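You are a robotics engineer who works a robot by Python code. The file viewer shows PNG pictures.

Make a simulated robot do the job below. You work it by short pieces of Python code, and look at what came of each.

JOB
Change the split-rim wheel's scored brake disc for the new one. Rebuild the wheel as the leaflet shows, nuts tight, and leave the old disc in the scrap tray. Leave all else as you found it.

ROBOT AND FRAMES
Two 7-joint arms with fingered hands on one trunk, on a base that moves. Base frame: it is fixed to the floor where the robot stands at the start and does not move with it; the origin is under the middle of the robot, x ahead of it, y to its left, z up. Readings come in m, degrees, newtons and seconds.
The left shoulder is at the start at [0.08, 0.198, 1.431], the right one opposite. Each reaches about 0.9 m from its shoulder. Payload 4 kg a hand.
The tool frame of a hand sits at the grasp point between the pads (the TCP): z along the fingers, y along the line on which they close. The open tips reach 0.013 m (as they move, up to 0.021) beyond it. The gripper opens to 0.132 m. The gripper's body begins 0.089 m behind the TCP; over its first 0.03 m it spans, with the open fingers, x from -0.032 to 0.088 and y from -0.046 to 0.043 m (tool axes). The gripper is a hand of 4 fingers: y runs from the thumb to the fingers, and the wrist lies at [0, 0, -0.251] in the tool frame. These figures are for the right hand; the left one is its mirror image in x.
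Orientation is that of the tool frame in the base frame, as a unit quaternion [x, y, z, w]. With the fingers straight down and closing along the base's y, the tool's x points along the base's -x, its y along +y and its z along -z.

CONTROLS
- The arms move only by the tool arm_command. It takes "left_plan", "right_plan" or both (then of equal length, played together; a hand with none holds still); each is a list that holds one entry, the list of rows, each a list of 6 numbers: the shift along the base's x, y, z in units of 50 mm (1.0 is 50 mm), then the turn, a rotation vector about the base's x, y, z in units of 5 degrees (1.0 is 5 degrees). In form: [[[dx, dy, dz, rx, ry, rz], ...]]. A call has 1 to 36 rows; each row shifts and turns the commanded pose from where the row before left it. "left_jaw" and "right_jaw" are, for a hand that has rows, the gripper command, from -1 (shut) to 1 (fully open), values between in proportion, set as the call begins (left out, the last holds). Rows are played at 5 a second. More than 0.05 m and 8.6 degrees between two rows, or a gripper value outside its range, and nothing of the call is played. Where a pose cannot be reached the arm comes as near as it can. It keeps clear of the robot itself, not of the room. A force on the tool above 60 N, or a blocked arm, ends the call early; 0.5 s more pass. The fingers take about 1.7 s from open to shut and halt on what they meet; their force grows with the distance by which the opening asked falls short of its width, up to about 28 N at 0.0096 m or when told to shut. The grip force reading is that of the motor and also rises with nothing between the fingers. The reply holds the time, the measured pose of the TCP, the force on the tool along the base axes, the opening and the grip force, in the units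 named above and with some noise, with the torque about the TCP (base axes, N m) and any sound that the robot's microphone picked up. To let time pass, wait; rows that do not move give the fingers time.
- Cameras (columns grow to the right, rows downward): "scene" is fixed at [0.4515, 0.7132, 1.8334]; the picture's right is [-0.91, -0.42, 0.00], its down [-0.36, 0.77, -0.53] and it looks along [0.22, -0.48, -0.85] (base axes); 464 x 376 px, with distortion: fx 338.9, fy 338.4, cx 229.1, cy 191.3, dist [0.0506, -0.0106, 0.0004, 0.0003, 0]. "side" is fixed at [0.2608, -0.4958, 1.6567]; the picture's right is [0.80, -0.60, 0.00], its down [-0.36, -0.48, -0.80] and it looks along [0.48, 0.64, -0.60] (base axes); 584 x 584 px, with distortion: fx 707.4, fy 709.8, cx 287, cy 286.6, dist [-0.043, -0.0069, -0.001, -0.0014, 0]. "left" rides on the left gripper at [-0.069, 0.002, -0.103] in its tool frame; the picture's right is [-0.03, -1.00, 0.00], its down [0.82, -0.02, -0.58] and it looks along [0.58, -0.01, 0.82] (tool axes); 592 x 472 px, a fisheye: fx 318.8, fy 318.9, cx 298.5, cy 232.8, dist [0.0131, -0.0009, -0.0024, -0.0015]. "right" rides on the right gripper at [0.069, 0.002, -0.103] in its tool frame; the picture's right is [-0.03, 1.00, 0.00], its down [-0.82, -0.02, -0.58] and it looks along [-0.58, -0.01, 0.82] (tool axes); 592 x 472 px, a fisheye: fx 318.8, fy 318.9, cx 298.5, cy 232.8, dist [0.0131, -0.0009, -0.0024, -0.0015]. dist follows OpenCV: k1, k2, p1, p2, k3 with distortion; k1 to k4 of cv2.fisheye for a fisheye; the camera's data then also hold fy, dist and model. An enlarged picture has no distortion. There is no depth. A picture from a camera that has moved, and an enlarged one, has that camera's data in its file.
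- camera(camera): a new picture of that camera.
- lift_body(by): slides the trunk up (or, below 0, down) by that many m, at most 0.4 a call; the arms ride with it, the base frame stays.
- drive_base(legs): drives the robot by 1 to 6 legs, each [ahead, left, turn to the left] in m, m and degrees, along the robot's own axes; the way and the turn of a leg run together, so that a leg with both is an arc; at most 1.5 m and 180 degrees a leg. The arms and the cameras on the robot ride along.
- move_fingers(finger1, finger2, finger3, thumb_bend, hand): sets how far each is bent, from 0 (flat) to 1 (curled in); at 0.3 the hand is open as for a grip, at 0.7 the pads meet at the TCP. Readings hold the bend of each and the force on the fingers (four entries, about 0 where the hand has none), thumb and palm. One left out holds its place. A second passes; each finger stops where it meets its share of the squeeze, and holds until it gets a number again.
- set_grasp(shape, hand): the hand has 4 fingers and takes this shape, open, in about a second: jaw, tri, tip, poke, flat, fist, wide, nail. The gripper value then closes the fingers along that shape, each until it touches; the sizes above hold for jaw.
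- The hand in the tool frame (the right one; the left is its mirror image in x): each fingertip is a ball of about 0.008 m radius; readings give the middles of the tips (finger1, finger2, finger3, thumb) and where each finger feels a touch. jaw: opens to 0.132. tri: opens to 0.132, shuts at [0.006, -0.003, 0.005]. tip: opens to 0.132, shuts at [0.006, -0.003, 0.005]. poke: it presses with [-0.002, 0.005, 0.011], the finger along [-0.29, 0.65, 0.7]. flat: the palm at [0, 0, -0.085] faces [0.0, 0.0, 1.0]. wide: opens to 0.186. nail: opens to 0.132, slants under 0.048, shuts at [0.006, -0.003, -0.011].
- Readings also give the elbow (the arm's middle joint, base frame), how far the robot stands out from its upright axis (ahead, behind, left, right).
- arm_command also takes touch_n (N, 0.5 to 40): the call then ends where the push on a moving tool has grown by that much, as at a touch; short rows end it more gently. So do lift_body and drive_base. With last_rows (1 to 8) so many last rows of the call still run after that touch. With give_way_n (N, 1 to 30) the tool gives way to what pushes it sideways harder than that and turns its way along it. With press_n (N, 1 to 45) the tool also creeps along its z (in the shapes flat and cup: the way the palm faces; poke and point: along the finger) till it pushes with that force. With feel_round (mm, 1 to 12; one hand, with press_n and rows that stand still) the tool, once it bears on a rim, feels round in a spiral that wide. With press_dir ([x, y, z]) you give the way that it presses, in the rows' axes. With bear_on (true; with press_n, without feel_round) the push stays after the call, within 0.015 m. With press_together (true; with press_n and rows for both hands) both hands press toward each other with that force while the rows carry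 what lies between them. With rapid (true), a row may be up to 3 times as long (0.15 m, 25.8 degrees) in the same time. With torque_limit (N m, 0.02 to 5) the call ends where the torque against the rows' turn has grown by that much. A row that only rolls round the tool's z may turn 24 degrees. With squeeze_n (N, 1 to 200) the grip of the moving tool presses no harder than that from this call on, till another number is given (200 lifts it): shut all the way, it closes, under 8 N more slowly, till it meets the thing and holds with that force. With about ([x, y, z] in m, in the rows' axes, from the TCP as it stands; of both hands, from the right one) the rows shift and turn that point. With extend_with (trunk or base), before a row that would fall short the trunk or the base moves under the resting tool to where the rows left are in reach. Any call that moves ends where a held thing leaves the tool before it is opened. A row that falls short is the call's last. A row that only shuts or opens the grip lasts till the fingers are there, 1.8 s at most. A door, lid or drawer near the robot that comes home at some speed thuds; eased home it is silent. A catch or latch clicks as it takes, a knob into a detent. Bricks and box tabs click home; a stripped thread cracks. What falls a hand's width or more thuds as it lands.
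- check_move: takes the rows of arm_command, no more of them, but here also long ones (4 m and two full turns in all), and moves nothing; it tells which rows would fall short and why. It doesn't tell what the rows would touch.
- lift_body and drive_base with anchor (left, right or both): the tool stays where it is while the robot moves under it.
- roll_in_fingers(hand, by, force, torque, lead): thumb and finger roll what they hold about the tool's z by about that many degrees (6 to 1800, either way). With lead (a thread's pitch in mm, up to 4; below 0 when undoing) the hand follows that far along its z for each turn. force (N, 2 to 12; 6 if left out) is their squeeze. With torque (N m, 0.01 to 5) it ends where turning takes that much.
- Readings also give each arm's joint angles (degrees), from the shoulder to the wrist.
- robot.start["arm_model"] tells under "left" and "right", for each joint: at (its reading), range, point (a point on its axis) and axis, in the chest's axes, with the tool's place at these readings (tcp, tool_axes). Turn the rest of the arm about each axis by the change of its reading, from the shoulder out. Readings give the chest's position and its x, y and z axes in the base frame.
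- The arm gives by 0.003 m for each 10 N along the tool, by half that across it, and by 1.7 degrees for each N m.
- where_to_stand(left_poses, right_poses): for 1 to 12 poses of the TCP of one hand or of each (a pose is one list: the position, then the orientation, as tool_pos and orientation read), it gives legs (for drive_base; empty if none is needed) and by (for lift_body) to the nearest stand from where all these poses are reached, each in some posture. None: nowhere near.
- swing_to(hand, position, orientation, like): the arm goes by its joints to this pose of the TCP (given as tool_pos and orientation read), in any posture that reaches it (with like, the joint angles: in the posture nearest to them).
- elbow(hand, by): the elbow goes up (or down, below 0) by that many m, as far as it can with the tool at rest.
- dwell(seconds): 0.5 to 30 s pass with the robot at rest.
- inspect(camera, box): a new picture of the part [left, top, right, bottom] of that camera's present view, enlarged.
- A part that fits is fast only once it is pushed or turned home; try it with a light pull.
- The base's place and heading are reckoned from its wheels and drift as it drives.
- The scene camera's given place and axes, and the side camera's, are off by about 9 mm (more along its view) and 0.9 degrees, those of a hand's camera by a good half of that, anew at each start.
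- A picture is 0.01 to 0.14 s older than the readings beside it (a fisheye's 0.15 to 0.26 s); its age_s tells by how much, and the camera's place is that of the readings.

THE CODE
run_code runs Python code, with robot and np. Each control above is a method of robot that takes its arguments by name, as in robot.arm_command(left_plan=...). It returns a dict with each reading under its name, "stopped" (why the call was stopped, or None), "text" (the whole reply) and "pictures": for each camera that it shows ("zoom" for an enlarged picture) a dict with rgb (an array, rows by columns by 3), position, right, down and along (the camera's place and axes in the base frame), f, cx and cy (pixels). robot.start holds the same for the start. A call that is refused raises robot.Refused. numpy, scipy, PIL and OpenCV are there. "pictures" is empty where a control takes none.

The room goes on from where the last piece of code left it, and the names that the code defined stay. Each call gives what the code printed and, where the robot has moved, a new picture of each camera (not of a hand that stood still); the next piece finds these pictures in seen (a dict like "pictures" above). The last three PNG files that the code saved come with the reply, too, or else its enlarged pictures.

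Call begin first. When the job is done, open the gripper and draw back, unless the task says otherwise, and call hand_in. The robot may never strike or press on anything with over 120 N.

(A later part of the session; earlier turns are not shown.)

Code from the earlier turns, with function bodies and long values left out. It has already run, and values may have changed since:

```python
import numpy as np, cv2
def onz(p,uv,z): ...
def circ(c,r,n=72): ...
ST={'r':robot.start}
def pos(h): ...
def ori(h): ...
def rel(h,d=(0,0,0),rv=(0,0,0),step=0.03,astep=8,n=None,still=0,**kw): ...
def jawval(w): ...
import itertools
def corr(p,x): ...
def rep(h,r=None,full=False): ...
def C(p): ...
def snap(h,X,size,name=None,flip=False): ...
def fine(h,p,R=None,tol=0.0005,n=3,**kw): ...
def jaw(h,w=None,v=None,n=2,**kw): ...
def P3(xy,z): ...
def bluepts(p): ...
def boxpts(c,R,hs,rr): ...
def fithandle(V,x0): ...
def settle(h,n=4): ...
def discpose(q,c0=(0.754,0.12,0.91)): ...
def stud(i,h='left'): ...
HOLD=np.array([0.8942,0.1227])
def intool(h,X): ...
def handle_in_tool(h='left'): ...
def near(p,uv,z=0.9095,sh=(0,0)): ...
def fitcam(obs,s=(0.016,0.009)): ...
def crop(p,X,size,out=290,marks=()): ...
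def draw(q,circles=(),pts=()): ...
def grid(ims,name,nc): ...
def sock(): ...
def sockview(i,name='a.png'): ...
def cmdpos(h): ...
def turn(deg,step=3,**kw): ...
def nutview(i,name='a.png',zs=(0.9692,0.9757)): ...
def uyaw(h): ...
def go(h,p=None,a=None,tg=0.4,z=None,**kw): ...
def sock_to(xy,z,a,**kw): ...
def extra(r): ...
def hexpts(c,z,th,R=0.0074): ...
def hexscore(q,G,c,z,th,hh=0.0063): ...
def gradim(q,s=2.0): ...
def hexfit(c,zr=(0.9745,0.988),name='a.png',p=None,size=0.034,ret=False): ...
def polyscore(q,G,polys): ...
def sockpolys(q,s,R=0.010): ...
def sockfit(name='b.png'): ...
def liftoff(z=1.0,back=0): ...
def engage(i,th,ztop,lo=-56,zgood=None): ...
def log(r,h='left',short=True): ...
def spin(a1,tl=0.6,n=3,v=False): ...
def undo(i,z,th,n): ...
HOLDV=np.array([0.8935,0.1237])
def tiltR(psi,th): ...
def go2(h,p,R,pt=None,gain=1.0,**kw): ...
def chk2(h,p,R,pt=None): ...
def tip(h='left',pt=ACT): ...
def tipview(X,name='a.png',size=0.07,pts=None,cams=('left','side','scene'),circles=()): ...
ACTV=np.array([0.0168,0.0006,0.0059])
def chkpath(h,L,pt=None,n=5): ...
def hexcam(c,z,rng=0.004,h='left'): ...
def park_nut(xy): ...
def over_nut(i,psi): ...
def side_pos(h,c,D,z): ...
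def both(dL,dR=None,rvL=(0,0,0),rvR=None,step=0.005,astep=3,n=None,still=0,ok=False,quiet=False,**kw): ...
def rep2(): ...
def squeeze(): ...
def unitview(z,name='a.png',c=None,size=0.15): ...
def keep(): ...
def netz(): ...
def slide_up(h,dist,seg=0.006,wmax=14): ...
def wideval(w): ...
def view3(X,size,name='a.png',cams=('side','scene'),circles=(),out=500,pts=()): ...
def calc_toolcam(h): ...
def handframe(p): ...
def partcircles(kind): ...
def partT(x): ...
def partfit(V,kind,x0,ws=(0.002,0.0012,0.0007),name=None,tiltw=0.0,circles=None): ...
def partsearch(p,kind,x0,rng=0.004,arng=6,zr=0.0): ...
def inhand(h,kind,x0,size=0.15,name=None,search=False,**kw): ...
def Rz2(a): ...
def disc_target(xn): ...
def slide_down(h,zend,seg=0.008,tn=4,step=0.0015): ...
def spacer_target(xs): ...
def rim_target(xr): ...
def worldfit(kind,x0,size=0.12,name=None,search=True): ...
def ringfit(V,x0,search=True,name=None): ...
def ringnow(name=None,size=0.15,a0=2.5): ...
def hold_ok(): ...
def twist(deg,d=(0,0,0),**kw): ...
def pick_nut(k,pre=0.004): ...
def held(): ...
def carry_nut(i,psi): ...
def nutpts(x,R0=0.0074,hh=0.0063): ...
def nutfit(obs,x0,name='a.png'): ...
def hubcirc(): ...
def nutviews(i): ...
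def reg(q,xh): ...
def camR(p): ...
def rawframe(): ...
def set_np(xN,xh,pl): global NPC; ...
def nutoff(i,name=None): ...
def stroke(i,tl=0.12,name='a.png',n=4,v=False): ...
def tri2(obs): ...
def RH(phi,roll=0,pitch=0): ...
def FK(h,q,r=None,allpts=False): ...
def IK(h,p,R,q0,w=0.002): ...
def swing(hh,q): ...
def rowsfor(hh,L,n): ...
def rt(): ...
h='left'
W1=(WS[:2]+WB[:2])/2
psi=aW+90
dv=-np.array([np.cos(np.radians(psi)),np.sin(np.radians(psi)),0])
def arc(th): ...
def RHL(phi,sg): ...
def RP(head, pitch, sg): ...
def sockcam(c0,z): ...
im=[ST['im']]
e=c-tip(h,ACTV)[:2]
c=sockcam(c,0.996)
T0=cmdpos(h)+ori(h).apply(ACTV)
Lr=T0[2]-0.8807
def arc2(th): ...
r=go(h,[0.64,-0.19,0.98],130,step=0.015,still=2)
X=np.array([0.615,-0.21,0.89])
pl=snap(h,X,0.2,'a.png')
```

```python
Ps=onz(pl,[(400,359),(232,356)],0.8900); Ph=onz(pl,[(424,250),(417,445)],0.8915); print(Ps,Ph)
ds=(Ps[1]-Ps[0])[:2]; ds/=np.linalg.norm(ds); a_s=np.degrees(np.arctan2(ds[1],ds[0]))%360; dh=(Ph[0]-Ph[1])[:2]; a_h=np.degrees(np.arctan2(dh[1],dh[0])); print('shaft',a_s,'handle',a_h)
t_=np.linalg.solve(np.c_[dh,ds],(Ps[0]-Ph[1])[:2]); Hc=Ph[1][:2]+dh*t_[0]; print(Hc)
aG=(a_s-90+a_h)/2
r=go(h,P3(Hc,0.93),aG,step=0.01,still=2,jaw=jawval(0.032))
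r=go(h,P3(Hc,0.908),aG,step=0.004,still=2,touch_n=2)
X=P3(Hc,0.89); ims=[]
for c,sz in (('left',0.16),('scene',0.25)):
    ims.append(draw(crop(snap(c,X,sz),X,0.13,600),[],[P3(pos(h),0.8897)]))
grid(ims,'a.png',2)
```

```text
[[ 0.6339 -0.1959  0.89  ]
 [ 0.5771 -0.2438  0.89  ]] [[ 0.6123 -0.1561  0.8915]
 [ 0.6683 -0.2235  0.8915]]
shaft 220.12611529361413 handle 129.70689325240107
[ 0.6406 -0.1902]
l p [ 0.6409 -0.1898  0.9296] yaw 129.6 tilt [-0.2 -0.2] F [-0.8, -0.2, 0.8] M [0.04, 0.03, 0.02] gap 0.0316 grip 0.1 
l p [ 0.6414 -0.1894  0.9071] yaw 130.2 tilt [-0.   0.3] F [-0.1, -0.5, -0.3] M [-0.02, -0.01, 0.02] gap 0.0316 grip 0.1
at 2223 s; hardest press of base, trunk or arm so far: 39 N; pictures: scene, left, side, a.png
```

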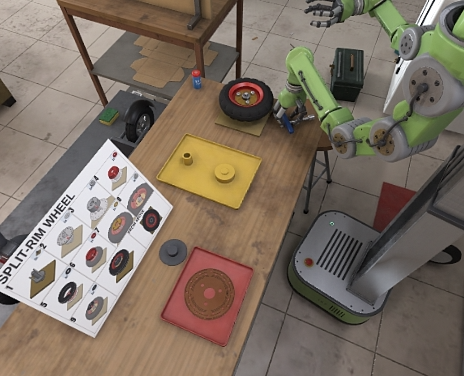

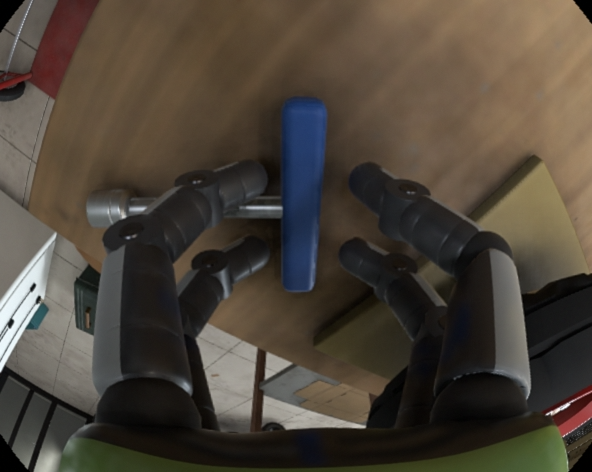

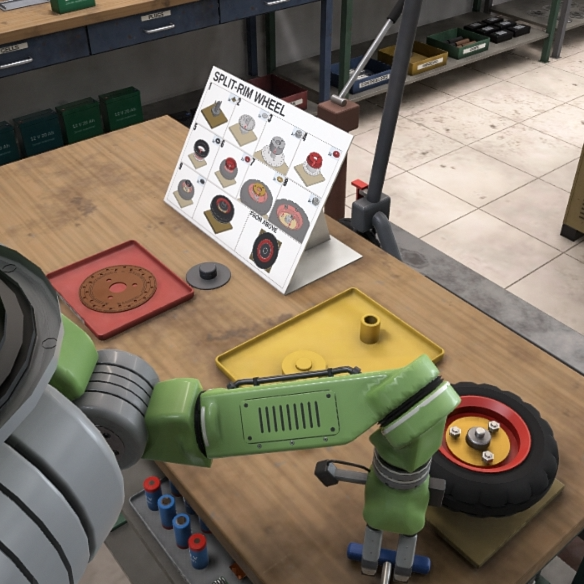

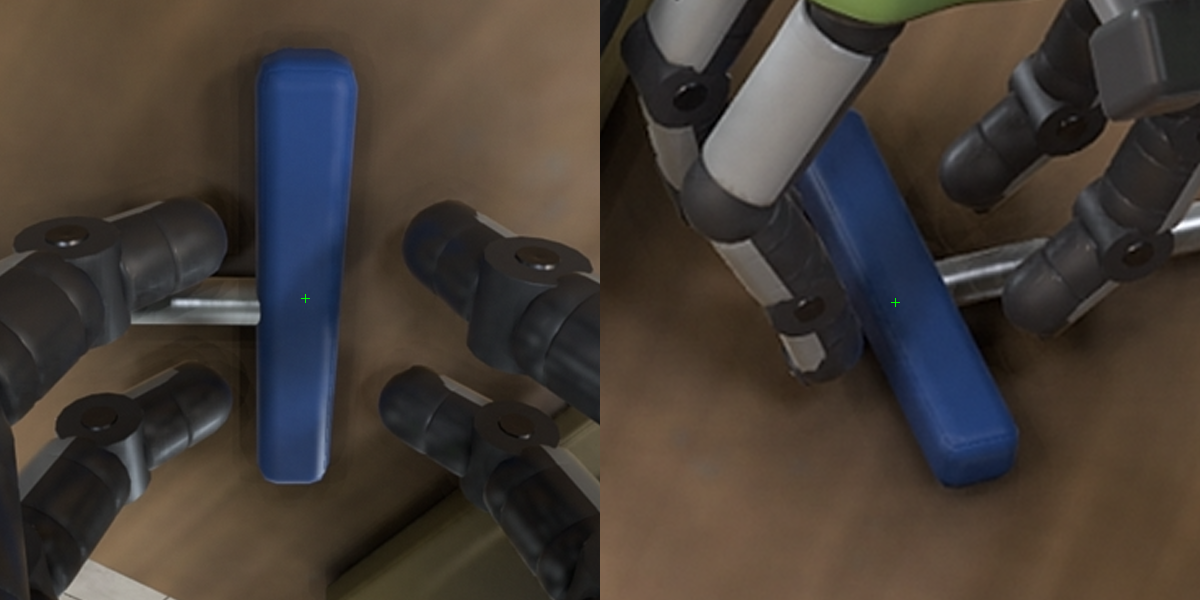

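```python
r=rel(h,dv*0.0015+[0,0,-0.007],step=0.002,still=1,touch_n=2)
r=rel(h,(0,0,-0.009),step=0.001,touch_n=2)
r=rel(h,(0,0,-0.0008),step=0.001,still=1)
r=jaw(h,v=-1,n=6,squeeze_n=14); rep(h,r,True); print(r.get('left_touch'))
r=rel(h,(0,0,0.008),step=0.001,still=2); rep(h,r,True); print(r.get('left_touch'))
pw0=handframe(snap(h,pos(h),0.2))
X=pos(h)-[0,0,0.005]; ims=[]
for c,sz in (('left',0.2),('scene',0.25)):
    ims.append(draw(crop(snap(c,X,sz),X,0.2,600),[],[]))
grid(ims,'a.png',2)
```

```text
l p [ 0.6401 -0.1904  0.9021] yaw 130.2 tilt [-0.   0.3] F [-0.7, 0.2, -0.9] M [-0.01, -0.04, -0.01] gap 0.0316 grip 0.0 
l p [ 0.6404 -0.19    0.8954] yaw 130.2 tilt [-0.   0.3] F [-0.9, 0.1, 0.8] M [-0.04, 0.01, -0.02] gap 0.0322 grip 0.1 STOP
l p [ 0.6404 -0.19    0.8954] yaw 130.2 tilt [0.  0.1] F [-0.5, 0.3, 1.8] M [-0.04, 0.01, -0.04] gap 0.0322 grip 0.0 
l p [ 0.6393 -0.1909  0.8943] yaw 130.2 tilt [-0.   0.3] F [-0.3, 0.6, 0.0] M [0.01, 0.04, -0.03] gap 0.014 grip 14.0 
l p [ 0.6393 -0.1909  0.8943] yaw 130.2 tilt [-0.   0.3] F [-0.3, 0.6, 0.0] M [0.01, 0.04, -0.03] gap 0.014 grip 14.0 
  ff [13.3, 12.4, 11.7, 0.1, 13.3, 0.1] bend [0.66, 0.66, 0.67, 0.66] tips [[-0.0176, 0.0139, 0.0051], [0.0178, 0.0135, 0.005], [0.0187, -0.0135, 0.0039], [-0.0181, -0.0139, 0.0046]] q [-31.8, 6.8, 21.1, 73.7, 134.6, 127.0, 36.7]
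[[-0.0179, 0.0094, 0.0039], [0.0181, 0.009, 0.0055], [0.0187, -0.0089, 0.0034], [-0.0182, -0.0084, 0.005]]
l p [ 0.6393 -0.1906  0.9017] yaw 130.1 tilt [0.2 0.4] F [0.3, 0.4, -1.4] M [0.0, -0.02, 0.0] gap 0.014 grip 14.0 
l p [ 0.6393 -0.1906  0.9017] yaw 130.1 tilt [0.2 0.4] F [0.3, 0.4, -1.4] M [0.0, -0.02, 0.0] gap 0.014 grip 14.0 
  ff [12.7, 12.3, 11.7, 0.0, 13.3, 0.0] bend [0.66, 0.66, 0.67, 0.66] tips [[-0.0176, 0.0139, 0.0051], [0.0178, 0.0135, 0.005], [0.0187, -0.0135, 0.0039], [-0.0181, -0.0139, 0.0046]] q [-31.9, 6.4, 22.2, 74.2, 133.4, 128.8, 35.6]
[[-0.0183, 0.0092, 0.0044], [0.0177, 0.0091, 0.0042], [0.0183, -0.0091, 0.0043], [-0.0183, -0.0094, 0.0049]]
at 2231 s; hardest press of base, trunk or arm so far: 39 N; pictures: scene, left, side, a.png
```

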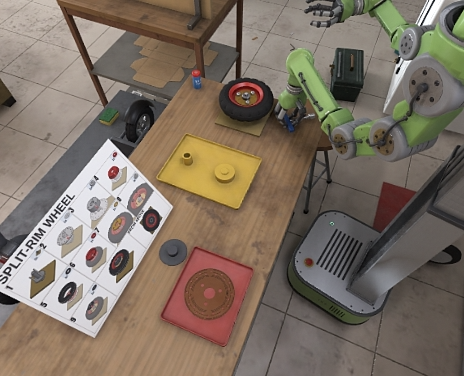

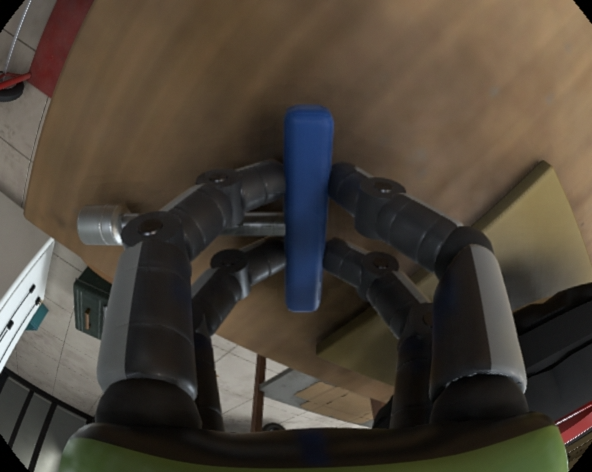

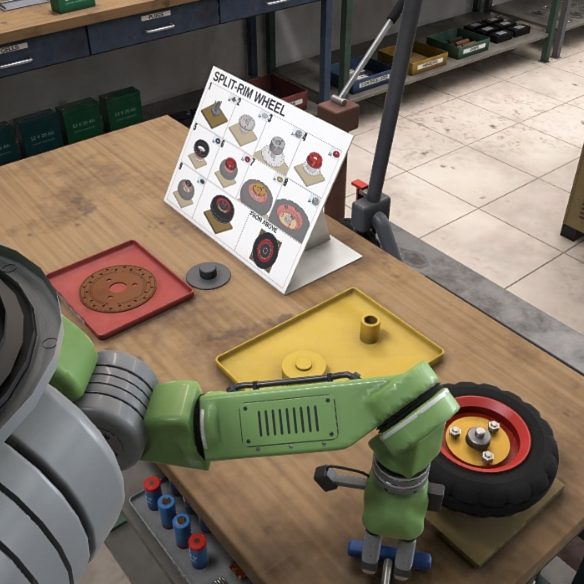

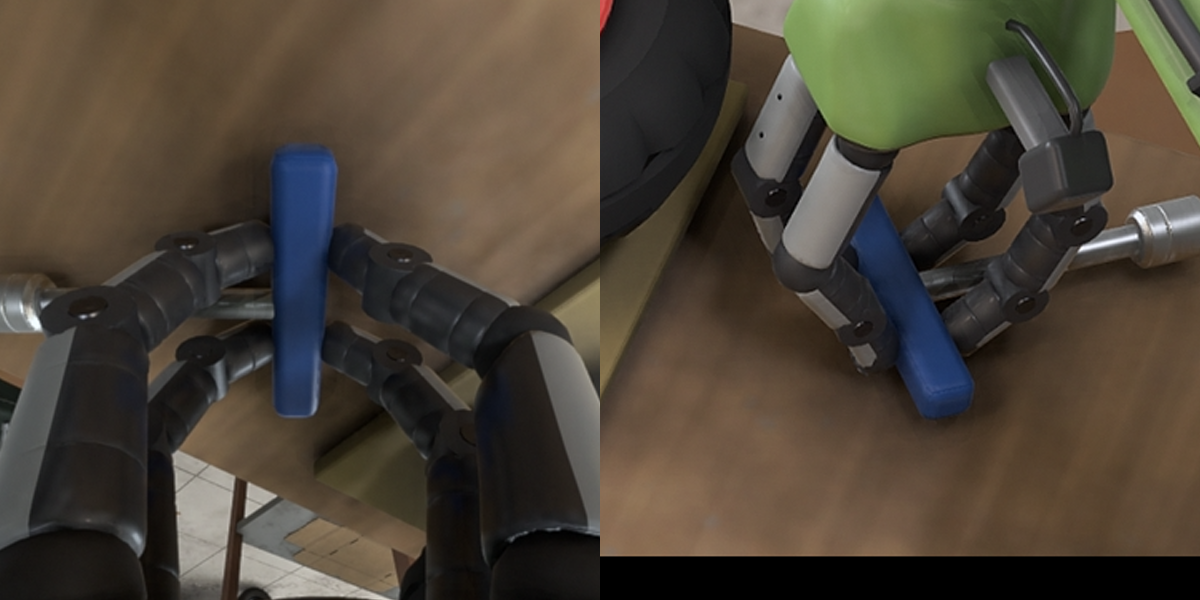

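```python
def blue(r=None):
    p=(r or {}).get('pictures',{}).get('left') or robot.camera(camera='left')['pictures']['left']
    im=np.asarray(p['rgb']).astype(int); m=(im[...,2]>im[...,0]+22)&(im[...,2]>im[...,1]+12); m[:, :270]=False; m[:,345:]=False; m[:80]=False; m[335:]=False
    rows=np.where(m.sum(1)>6)[0]; 
    return (int(rows.min()),int(rows.max()),round(float(np.where(m)[1].mean()),1)) if len(rows) else None
print(blue())
for p,R in [(np.array([0.64,-0.15,0.91]),RP(psi,2,1)),(np.array([0.65,-0.09,0.935]),RP(38,12,1)),(np.array([0.70,-0.01,0.99]),RP(30,35,1)),(np.array([0.78,0.06,1.03]),RP(27,65,1)),(np.array([0.85,0.10,1.05]),RP(25,90,1))]:
    r=go2(h,p,R,step=0.006,astep=3,still=1,quiet=True); print(pos(h),r['left_joint angles'],r['left_finger forces'],blue(r))
X=pos(h)-[0,0,0.06]; ims=[]
for c,sz in (('left',0.22),('side',0.22),('scene',0.25)):
    ims.append(draw(crop(snap(c,X,sz),X,0.2,500),[],[]))
grid(ims,'a.png',3)
```

```text
(106, 310, 306.2)
[ 0.6414 -0.1484  0.9104] [-28.5, -0.4, 26.2, 79.9, 129.6, 132.4, 29.4] [12.8, 12.6, 11.1, 0.0, 14.3, 0.0] (106, 309, 306.2)
[ 0.6511 -0.0894  0.9344] [-26.9, -9.7, 32.7, 86.8, 117.6, 135.0, 20.6] [13.0, 12.6, 11.2, 0.0, 14.2, 0.0] (106, 310, 306.1)
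[ 0.699  -0.0093  0.9911] [-24.5, -18.8, 33.8, 99.0, 109.0, 118.1, 16.3] [13.1, 12.6, 10.8, 0.1, 14.0, 0.1] (106, 311, 306.2)
[0.7807 0.0609 1.0296] [-18.4, -18.5, 22.9, 100.4, 103.6, 79.0, 37.5] [14.2, 12.3, 10.1, 0.1, 15.3, 0.1] (105, 309, 306.8)
[0.8501 0.0999 1.0508] [-9.1, -7.5, 9.9, 87.8, 76.6, 51.3, 76.3] [14.6, 12.1, 10.0, 0.0, 15.3, 0.1] (105, 310, 308.6)
at 2248 s; hardest press of base, trunk or arm so far: 39 N; pictures: scene, right, left, side, a.png
```

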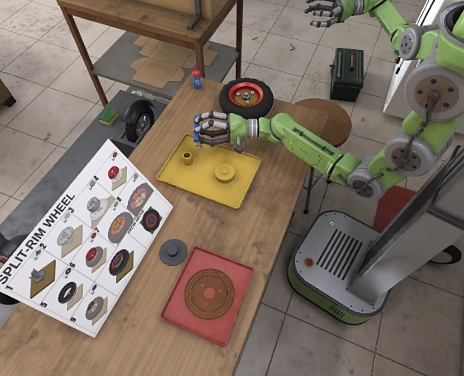

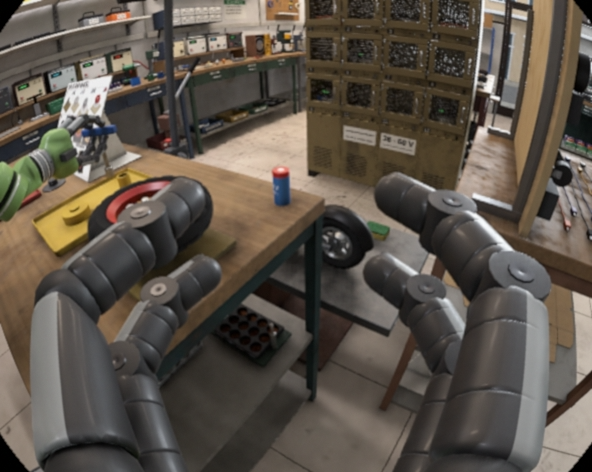

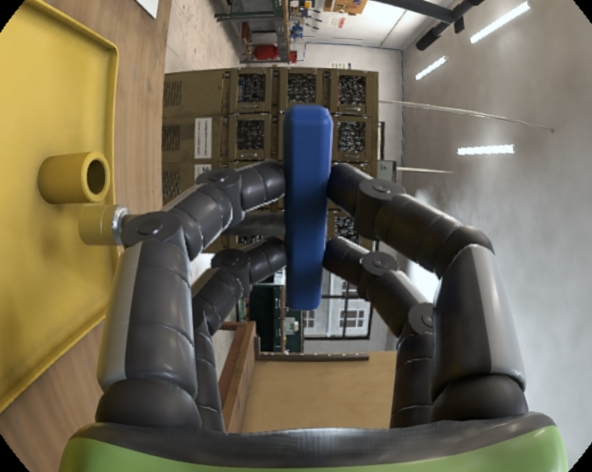

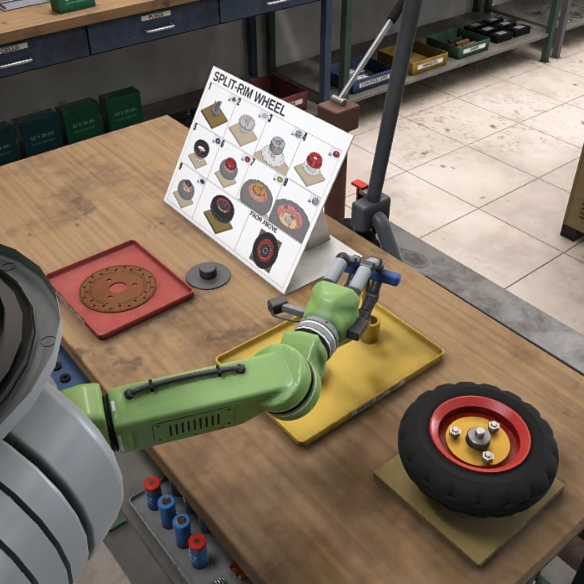

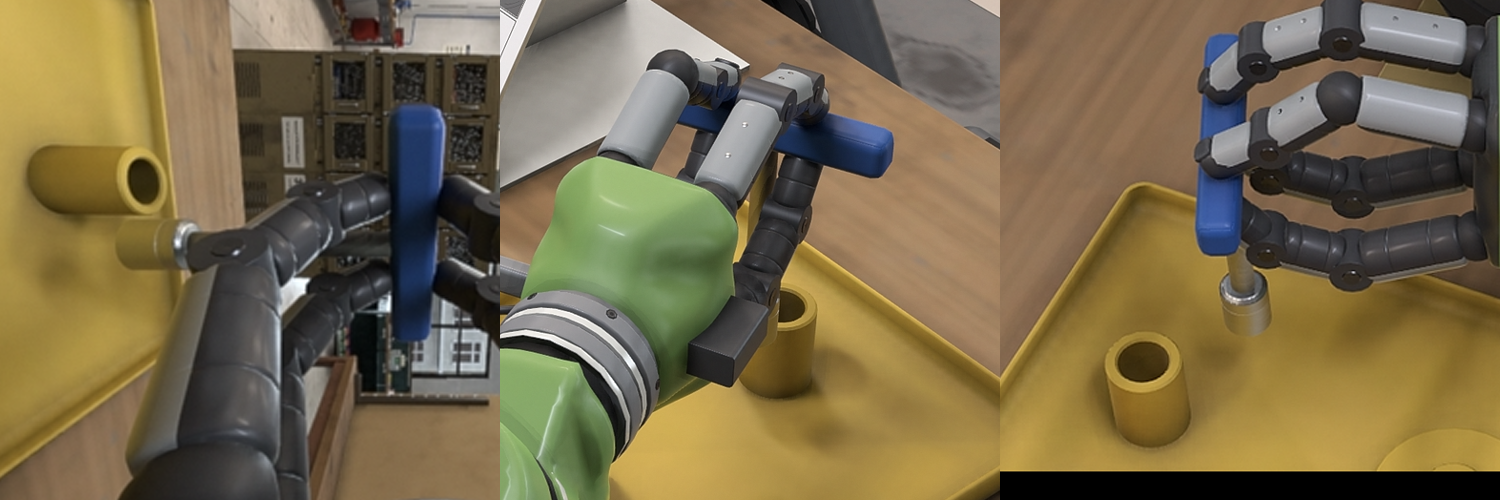

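```python
SK=np.array([0,0.106,0.004])
r=go2(h,P3(HOLD,0.936),RP(25,90,1),SK,step=0.005,still=3)
def sockfit2(s0,cams,name=None):
    X=s0+[0,0,0.004]; Q=[crop(snap(c,X,sz),X,0.07,out=450) for c,sz in cams]; s=s0.copy()
    for sig,rg_,st in ((3.0,0.005,0.001),(1.5,0.0009,0.0003)):
        Gs=[gradim(q,sig) for q in Q]; g=np.arange(-rg_,rg_+1e-6,st)
        best=max(((sum(polyscore(q,G,sockpolys(q,s+d)) for q,G in zip(Q,Gs)),tuple(d)) for d in map(np.array,itertools.product(g,g,g))))
        s=s+np.array(best[1])
    if name: grid([draw(q,[np.vstack(sockpolys(q,s)),(P3(HOLDV,0.9235),0.0115),(P3(HOLDV,0.9235),0.0155)]) for q in Q],name,len(Q))
    print('socket seen',s,'minus reading mm',((s-s0)*1000).round(1)); return s,Q
s,Q=sockfit2(tip(h,SK),(('scene',0.25),('left',0.09),('side',0.11)),'a.png')
```

```text
l p [0.8928 0.1209 1.0413] yaw 30.9 tilt [51.9 24.2] F [-0.7, -0.5, -1.4] M [0.02, 0.02, -0.03] gap 0.0139 grip 13.7 
socket seen [0.8966 0.1216 0.9383] minus reading mm [ 0.3 -1.3  3. ]
at 2251 s; hardest press of base, trunk or arm so far: 39 N; pictures: scene, left, side, a.png
```

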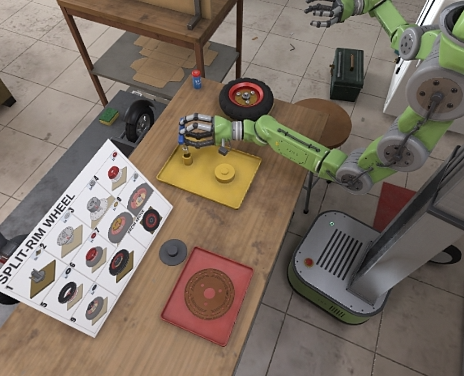

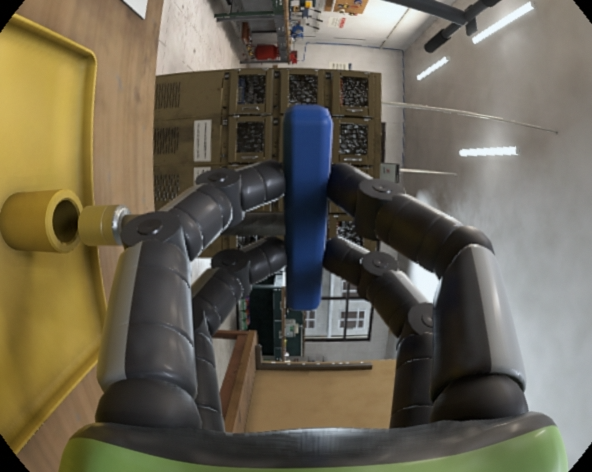

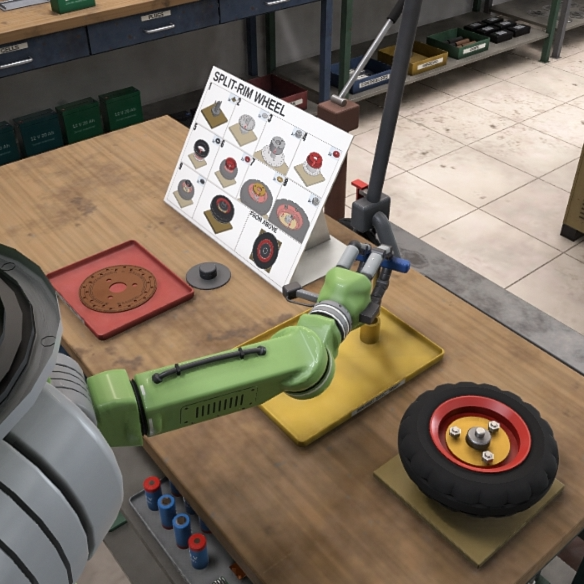

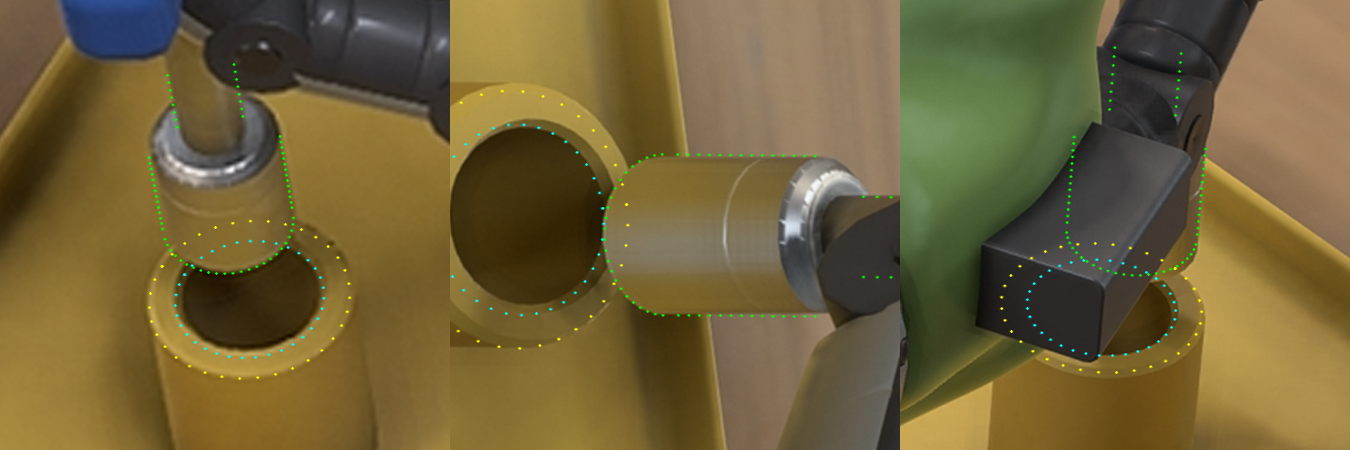

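```python
SK=ori(h).inv().apply(s-pos(h)); print(SK)
for zt in (0.932,0.929,0.927):
    e=HOLDV-s[:2]
    r=rel(h,(e[0]*0.85,e[1]*0.85,zt-s[2]),step=0.002,still=3,quiet=True)
    s,Q=sockfit2(tip(h,SK),(('scene',0.25),('left',0.09)),'a.png'); print('  err',((HOLDV-s[:2])*1000).round(1))
```

```text
[0.0013 0.103  0.0037]
socket seen [0.8946 0.1219 0.9309] minus reading mm [ 1.  -0.7 -1.4]
  err [-1.1  1.8]
socket seen [0.894  0.1254 0.9276] minus reading mm [ 4.  0. -2.]
  err [-0.5 -1.7]
socket seen [0.8917 0.1242 0.9257] minus reading mm [ 1.3  0.  -5.3]
  err [ 1.8 -0.5]
at 2254 s; hardest press of base, trunk or arm so far: 39 N; pictures: scene, left, side, a.png
```

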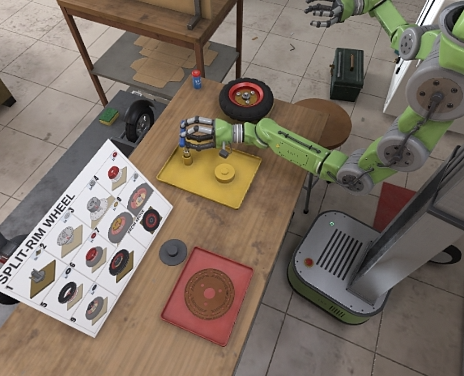

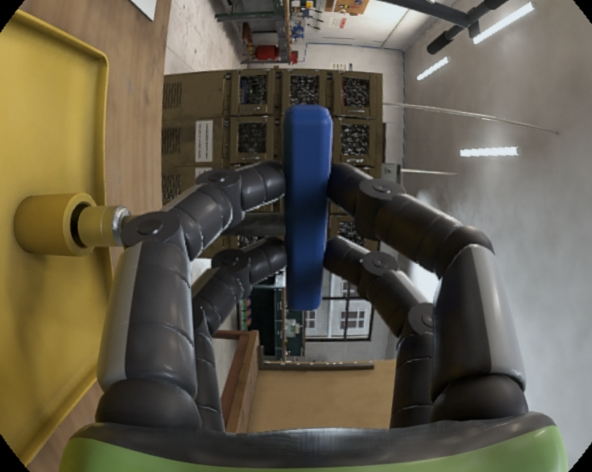

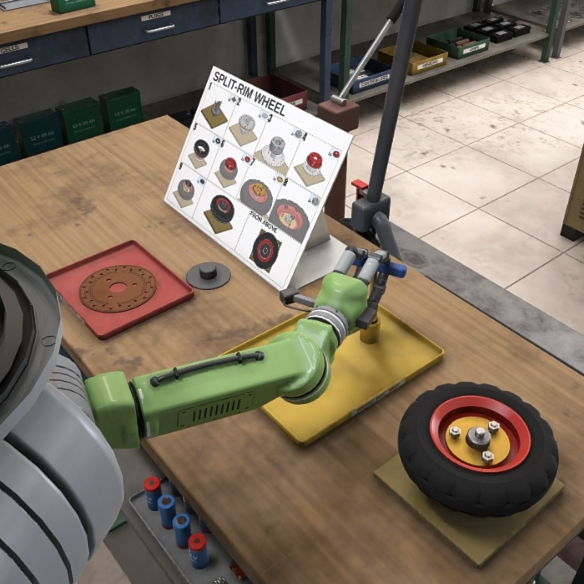

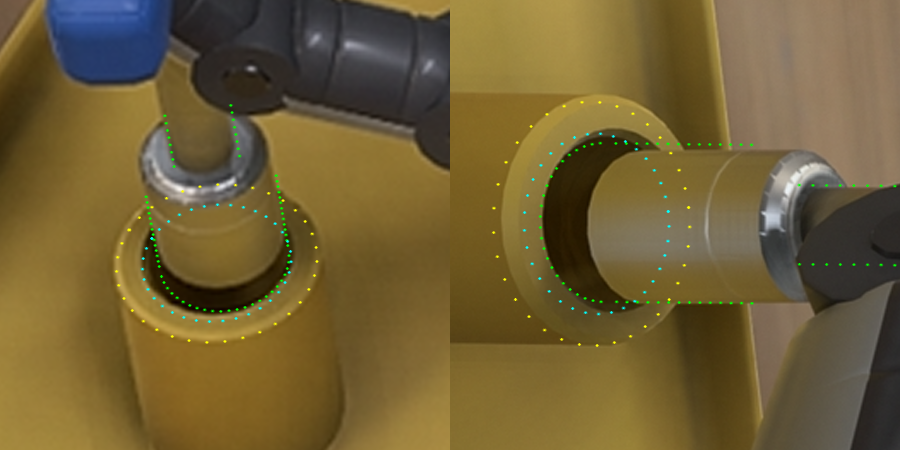

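```python
r=rel(h,(0.0002,0.0007,-0.003),step=0.001,still=2)
r=rel(h,(0,0,-0.012),step=0.001,touch_n=2.5,still=1); print(tip(h,SK),blue(r))
if not r['stopped']:
    r=slide_down(h,0.984,seg=0.008,tn=3); print(tip(h,SK),blue())
X=P3(HOLD,0.95); ims=[]
for c,sz in (('left',0.18),('side',0.18),('scene',0.25)):
    ims.append(draw(crop(snap(c,X,sz),X,0.16,500),[],[]))
grid(ims,'a.png',3); rep(h,None,True)
```

```text
l p [0.8865 0.1245 1.0304] yaw 30.9 tilt [51.9 24.2] F [0.7, -0.9, -1.6] M [0.01, 0.03, -0.04] gap 0.014 grip 14.4 
l p [0.8888 0.1243 1.0187] yaw 30.9 tilt [51.9 24.2] F [0.1, 0.1, -1.2] M [-0.04, 0.01, 0.01] gap 0.014 grip 13.7 
[0.8926 0.125  0.9157] (104, 310, 308.8)
   z 1.0114 F [0.1, 0.8, -1.0] M [0.01, 0.02, 0.02] 
   z 1.0018 F [-0.4, -0.2, -1.0] M [0.03, 0.0, -0.04] 
   z 0.9938 F [0.5, 1.0, -2.2] M [0.0, -0.01, -0.01] 
   z 0.9894 F [-0.2, 0.4, 0.8] M [0.06, 0.08, 0.0] STOP
[0.8916 0.124  0.8864] (104, 310, 308.7)
l p [0.888  0.1232 0.9894] yaw 39.1 tilt [51.9 24.3] F [-0.2, 0.4, 0.8] M [0.06, 0.08, 0.0] gap 0.014 grip 14.4 STOP
  ff [13.6, 12.6, 10.8, 0.0, 15.5, 0.0] bend [0.66, 0.67, 0.66, 0.66] tips [[-0.0179, 0.0151, 0.0045], [0.0178, 0.0135, 0.005], [0.018, -0.0138, 0.0054], [-0.019, -0.0128, 0.004]] q [-3.5, 4.1, 2.1, 72.1, 63.4, 46.4, 96.3]
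at 2266 s; hardest press of base, trunk or arm so far: 39 N; pictures: scene, left, side, a.png
```

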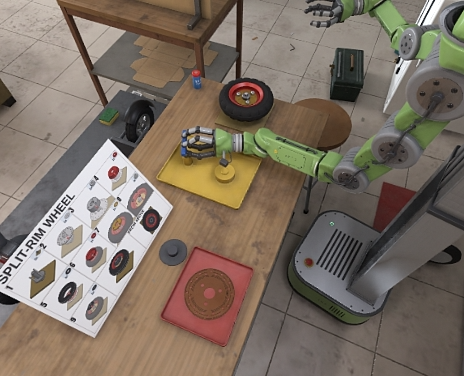

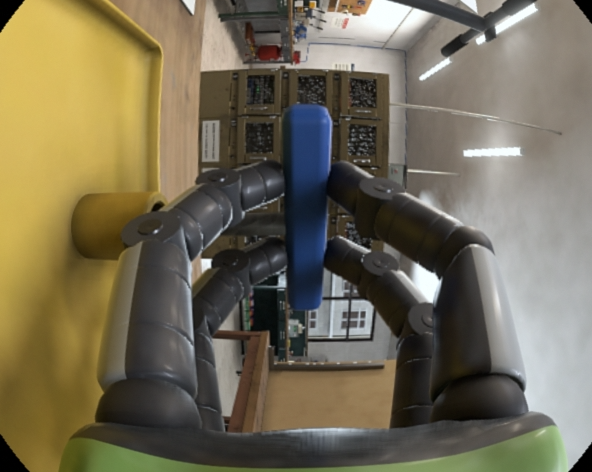

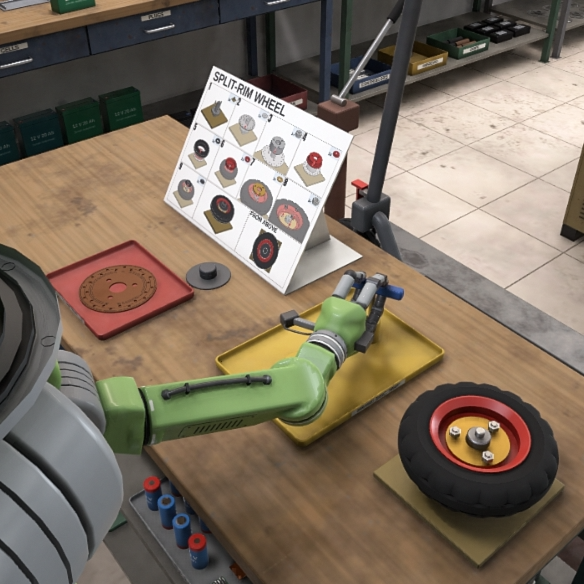

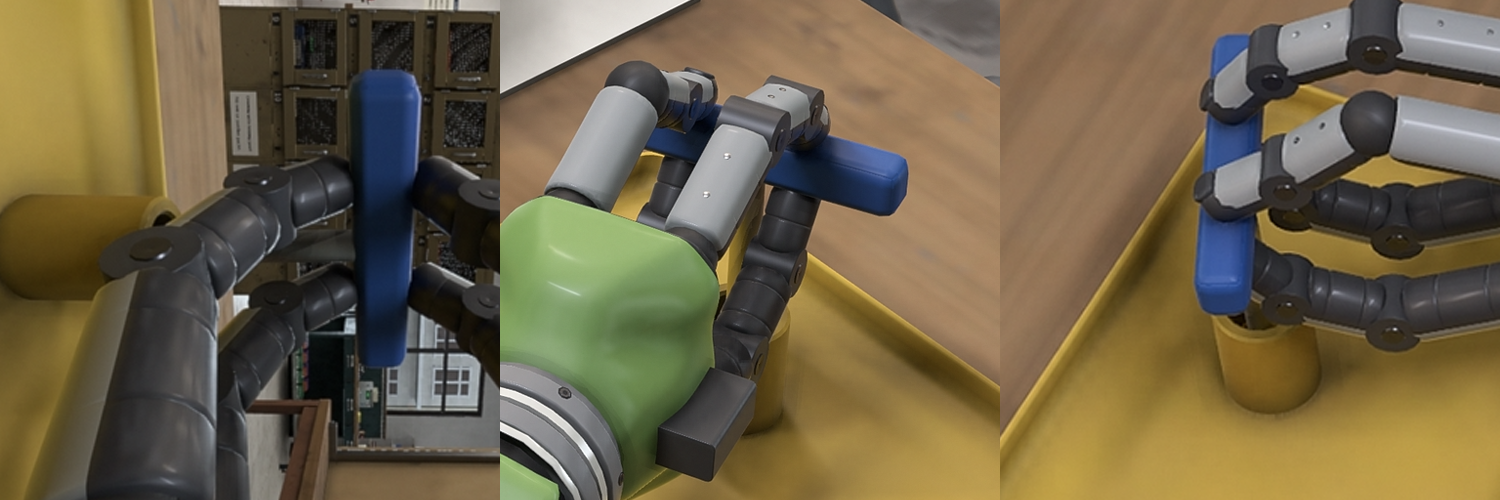

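```python
import inspect as _ins
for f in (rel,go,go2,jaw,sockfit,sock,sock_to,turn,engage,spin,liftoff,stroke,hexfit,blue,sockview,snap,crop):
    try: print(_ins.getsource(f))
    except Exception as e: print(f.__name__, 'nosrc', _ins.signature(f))
r=robot.dwell(seconds=0.5); print(r['text'])
```

```text
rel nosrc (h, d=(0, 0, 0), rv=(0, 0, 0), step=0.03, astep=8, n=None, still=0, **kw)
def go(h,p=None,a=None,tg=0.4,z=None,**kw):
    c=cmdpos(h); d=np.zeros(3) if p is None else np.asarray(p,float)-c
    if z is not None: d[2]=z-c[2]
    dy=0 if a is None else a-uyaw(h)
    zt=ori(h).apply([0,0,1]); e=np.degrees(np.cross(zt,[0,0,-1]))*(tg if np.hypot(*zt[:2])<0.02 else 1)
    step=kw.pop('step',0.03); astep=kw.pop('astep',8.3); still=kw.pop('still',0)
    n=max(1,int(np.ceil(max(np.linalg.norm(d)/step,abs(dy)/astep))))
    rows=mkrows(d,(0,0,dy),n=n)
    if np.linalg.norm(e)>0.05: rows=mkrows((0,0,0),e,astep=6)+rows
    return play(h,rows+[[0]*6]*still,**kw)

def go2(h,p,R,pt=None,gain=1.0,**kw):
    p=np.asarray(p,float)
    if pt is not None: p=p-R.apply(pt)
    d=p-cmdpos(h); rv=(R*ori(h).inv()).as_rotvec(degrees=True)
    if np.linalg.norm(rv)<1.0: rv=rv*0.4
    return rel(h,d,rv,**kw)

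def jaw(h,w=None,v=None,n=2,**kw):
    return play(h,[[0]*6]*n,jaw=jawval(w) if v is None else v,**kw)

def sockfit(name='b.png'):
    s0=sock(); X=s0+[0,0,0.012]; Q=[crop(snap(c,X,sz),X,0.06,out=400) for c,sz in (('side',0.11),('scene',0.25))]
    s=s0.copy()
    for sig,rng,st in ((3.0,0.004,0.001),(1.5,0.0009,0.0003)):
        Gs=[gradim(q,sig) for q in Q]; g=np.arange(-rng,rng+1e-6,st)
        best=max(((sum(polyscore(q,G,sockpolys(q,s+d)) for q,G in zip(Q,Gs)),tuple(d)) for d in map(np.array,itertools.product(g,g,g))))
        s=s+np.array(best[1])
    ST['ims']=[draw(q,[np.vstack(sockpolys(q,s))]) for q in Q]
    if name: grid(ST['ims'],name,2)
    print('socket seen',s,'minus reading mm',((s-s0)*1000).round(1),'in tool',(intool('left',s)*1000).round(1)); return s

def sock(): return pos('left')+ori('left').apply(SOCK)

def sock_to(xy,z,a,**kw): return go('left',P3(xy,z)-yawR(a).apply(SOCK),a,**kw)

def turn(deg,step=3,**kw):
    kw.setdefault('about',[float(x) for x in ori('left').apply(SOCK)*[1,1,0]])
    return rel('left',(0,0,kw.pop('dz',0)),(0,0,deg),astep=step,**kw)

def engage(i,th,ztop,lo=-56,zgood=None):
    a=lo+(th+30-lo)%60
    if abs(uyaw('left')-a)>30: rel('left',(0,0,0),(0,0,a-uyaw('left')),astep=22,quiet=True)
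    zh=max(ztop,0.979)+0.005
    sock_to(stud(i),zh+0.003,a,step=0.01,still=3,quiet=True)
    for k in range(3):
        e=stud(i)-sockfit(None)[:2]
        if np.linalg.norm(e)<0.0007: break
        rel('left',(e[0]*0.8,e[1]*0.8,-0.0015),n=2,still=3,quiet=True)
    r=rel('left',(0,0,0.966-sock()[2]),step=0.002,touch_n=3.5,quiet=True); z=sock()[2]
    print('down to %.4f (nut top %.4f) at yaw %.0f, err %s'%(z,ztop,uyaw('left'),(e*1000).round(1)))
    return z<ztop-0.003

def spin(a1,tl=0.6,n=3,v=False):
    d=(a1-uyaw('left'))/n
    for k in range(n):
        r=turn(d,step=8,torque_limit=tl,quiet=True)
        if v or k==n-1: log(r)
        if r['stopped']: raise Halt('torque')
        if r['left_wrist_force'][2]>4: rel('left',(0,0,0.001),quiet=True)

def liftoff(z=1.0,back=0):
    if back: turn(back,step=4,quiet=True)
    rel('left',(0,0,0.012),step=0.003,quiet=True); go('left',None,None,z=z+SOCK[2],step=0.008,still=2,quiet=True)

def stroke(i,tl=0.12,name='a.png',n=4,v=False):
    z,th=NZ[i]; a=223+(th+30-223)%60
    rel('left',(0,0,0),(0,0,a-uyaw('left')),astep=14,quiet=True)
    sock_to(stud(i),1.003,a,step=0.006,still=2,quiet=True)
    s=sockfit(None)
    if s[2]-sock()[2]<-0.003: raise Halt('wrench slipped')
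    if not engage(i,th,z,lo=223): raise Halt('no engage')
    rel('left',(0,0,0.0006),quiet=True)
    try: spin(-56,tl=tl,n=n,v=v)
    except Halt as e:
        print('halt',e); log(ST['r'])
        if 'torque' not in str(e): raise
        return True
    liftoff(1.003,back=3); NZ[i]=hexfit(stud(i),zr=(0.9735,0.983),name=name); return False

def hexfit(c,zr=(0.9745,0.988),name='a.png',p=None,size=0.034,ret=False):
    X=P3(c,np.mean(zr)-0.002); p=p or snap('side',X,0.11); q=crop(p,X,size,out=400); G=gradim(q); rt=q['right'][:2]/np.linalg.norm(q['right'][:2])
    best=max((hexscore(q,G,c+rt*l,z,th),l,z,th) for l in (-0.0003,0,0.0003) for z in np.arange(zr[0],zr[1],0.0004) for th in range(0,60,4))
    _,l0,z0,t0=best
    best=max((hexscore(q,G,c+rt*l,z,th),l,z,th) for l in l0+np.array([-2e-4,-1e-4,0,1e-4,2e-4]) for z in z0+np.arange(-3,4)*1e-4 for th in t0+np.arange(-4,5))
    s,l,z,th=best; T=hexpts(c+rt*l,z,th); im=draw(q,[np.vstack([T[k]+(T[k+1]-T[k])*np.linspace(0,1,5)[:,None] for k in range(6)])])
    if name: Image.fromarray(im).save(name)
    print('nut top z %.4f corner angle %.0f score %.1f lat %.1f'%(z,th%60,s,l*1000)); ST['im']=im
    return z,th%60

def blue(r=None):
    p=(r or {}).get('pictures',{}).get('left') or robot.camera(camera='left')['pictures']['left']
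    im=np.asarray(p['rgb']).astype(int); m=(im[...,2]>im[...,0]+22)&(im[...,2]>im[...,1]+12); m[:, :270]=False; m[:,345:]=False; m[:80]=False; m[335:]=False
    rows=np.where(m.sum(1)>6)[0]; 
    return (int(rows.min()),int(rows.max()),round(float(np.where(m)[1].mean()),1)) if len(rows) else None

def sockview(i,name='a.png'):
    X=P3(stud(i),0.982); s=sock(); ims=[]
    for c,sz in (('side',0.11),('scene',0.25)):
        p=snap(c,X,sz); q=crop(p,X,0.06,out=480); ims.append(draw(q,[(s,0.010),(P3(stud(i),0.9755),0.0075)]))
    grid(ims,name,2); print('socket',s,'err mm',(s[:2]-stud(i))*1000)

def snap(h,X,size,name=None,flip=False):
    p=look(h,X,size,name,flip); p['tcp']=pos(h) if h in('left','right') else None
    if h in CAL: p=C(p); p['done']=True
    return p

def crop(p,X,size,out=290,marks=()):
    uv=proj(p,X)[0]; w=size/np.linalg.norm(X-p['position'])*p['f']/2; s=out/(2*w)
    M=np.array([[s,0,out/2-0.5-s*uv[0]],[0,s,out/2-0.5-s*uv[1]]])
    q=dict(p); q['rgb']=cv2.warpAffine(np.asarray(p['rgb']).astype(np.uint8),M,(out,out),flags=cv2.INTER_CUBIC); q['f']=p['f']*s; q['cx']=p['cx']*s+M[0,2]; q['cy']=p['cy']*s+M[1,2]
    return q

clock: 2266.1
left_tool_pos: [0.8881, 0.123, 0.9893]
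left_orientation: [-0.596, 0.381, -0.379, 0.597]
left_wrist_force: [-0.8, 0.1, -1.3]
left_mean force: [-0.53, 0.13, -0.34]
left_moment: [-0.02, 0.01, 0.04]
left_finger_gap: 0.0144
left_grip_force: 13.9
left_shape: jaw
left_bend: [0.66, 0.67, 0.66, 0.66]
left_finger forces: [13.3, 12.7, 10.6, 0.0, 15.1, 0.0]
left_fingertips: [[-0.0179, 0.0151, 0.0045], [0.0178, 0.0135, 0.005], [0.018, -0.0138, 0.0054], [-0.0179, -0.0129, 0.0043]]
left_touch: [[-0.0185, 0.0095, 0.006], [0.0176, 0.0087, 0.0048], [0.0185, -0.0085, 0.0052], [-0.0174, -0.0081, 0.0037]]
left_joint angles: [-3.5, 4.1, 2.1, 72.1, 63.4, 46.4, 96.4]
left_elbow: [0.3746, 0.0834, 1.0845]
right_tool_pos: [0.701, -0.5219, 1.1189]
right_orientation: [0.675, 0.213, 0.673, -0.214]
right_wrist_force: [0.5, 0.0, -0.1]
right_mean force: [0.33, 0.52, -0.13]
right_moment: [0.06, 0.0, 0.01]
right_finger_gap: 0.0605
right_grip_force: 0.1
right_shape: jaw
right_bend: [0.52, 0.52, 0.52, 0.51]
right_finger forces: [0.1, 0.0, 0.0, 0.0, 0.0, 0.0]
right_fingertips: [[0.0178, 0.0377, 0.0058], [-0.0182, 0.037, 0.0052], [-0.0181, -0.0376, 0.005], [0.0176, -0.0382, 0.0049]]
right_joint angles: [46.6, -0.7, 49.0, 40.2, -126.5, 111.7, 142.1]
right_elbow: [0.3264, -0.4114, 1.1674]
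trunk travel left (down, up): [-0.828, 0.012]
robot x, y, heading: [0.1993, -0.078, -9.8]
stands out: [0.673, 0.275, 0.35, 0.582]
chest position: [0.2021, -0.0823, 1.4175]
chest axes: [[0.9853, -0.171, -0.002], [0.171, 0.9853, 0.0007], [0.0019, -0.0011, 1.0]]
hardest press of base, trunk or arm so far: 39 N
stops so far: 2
at 2266 s; hardest press of base, trunk or arm so far: 39 N; pictures: scene, side
```

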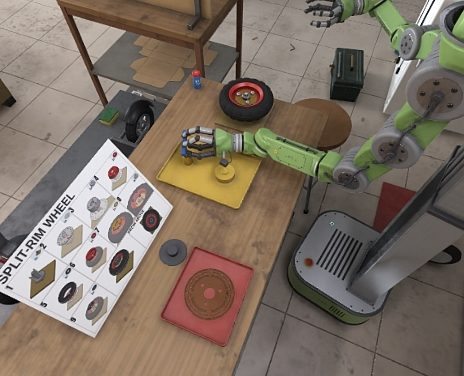

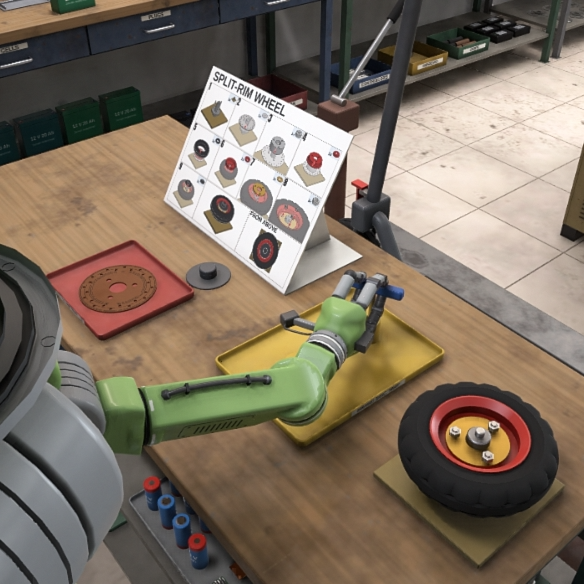

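```python
r=jaw('left',0.03,n=5)
X=P3(HOLDV,0.96)
ims=[crop(snap(c,X,sz),X,0.2,out=480)['rgb'] for c,sz in (('side',0.2),('scene',0.25))]
grid(ims,'a.png',2)
```

```text
l p [0.8881 0.123  0.9896] yaw 30.9 tilt [51.9 24.2] F [-0.6, 0.1, 0.4] M [-0.05, 0.02, 0.0] gap 0.0302 grip 0.1
at 2268 s; hardest press of base, trunk or arm so far: 39 N; pictures: scene, left, side, a.png
```

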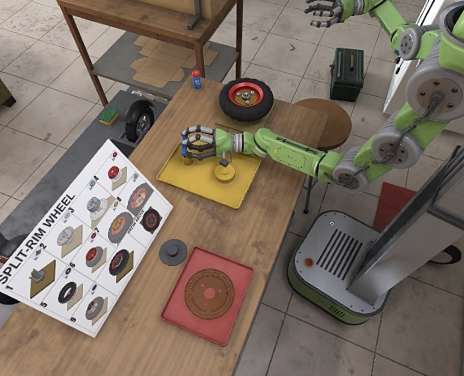

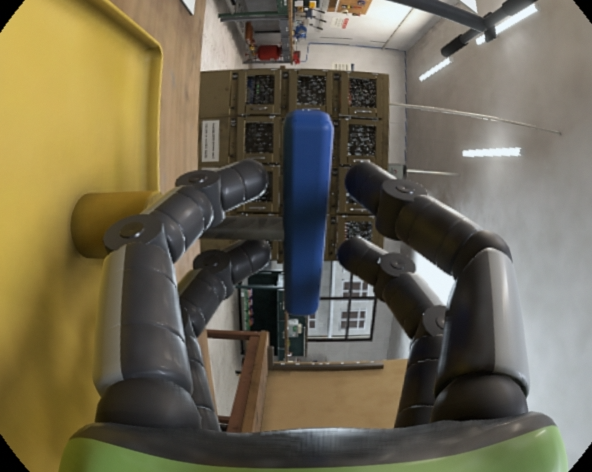

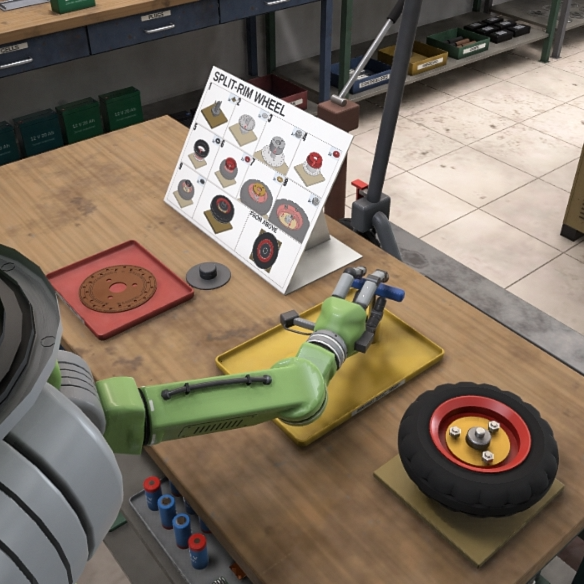

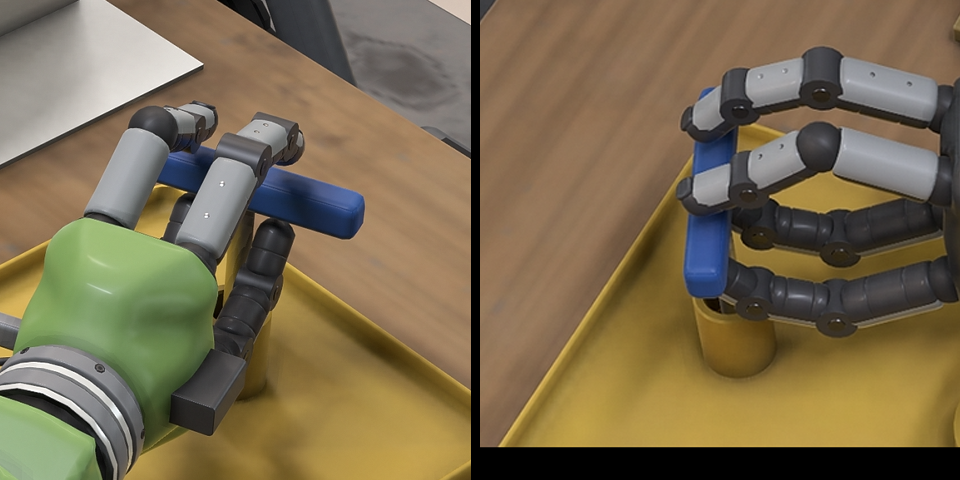

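```python
r=go2('left',(0.83,0.096,0.992),RP(25,90,1),step=0.006,touch_n=4)
ims=[crop(snap(c,X,sz),X,0.2,out=480)['rgb'] for c,sz in (('side',0.2),('scene',0.25))]
grid(ims,'a.png',2)
```

```text
l p [0.8283 0.0959 0.9925] yaw 30.9 tilt [51.9 24.2] F [-0.3, 0.3, 0.1] M [0.03, 0.01, -0.01] gap 0.0302 grip 0.0
at 2271 s; hardest press of base, trunk or arm so far: 39 N; pictures: scene, left, side, a.png
```

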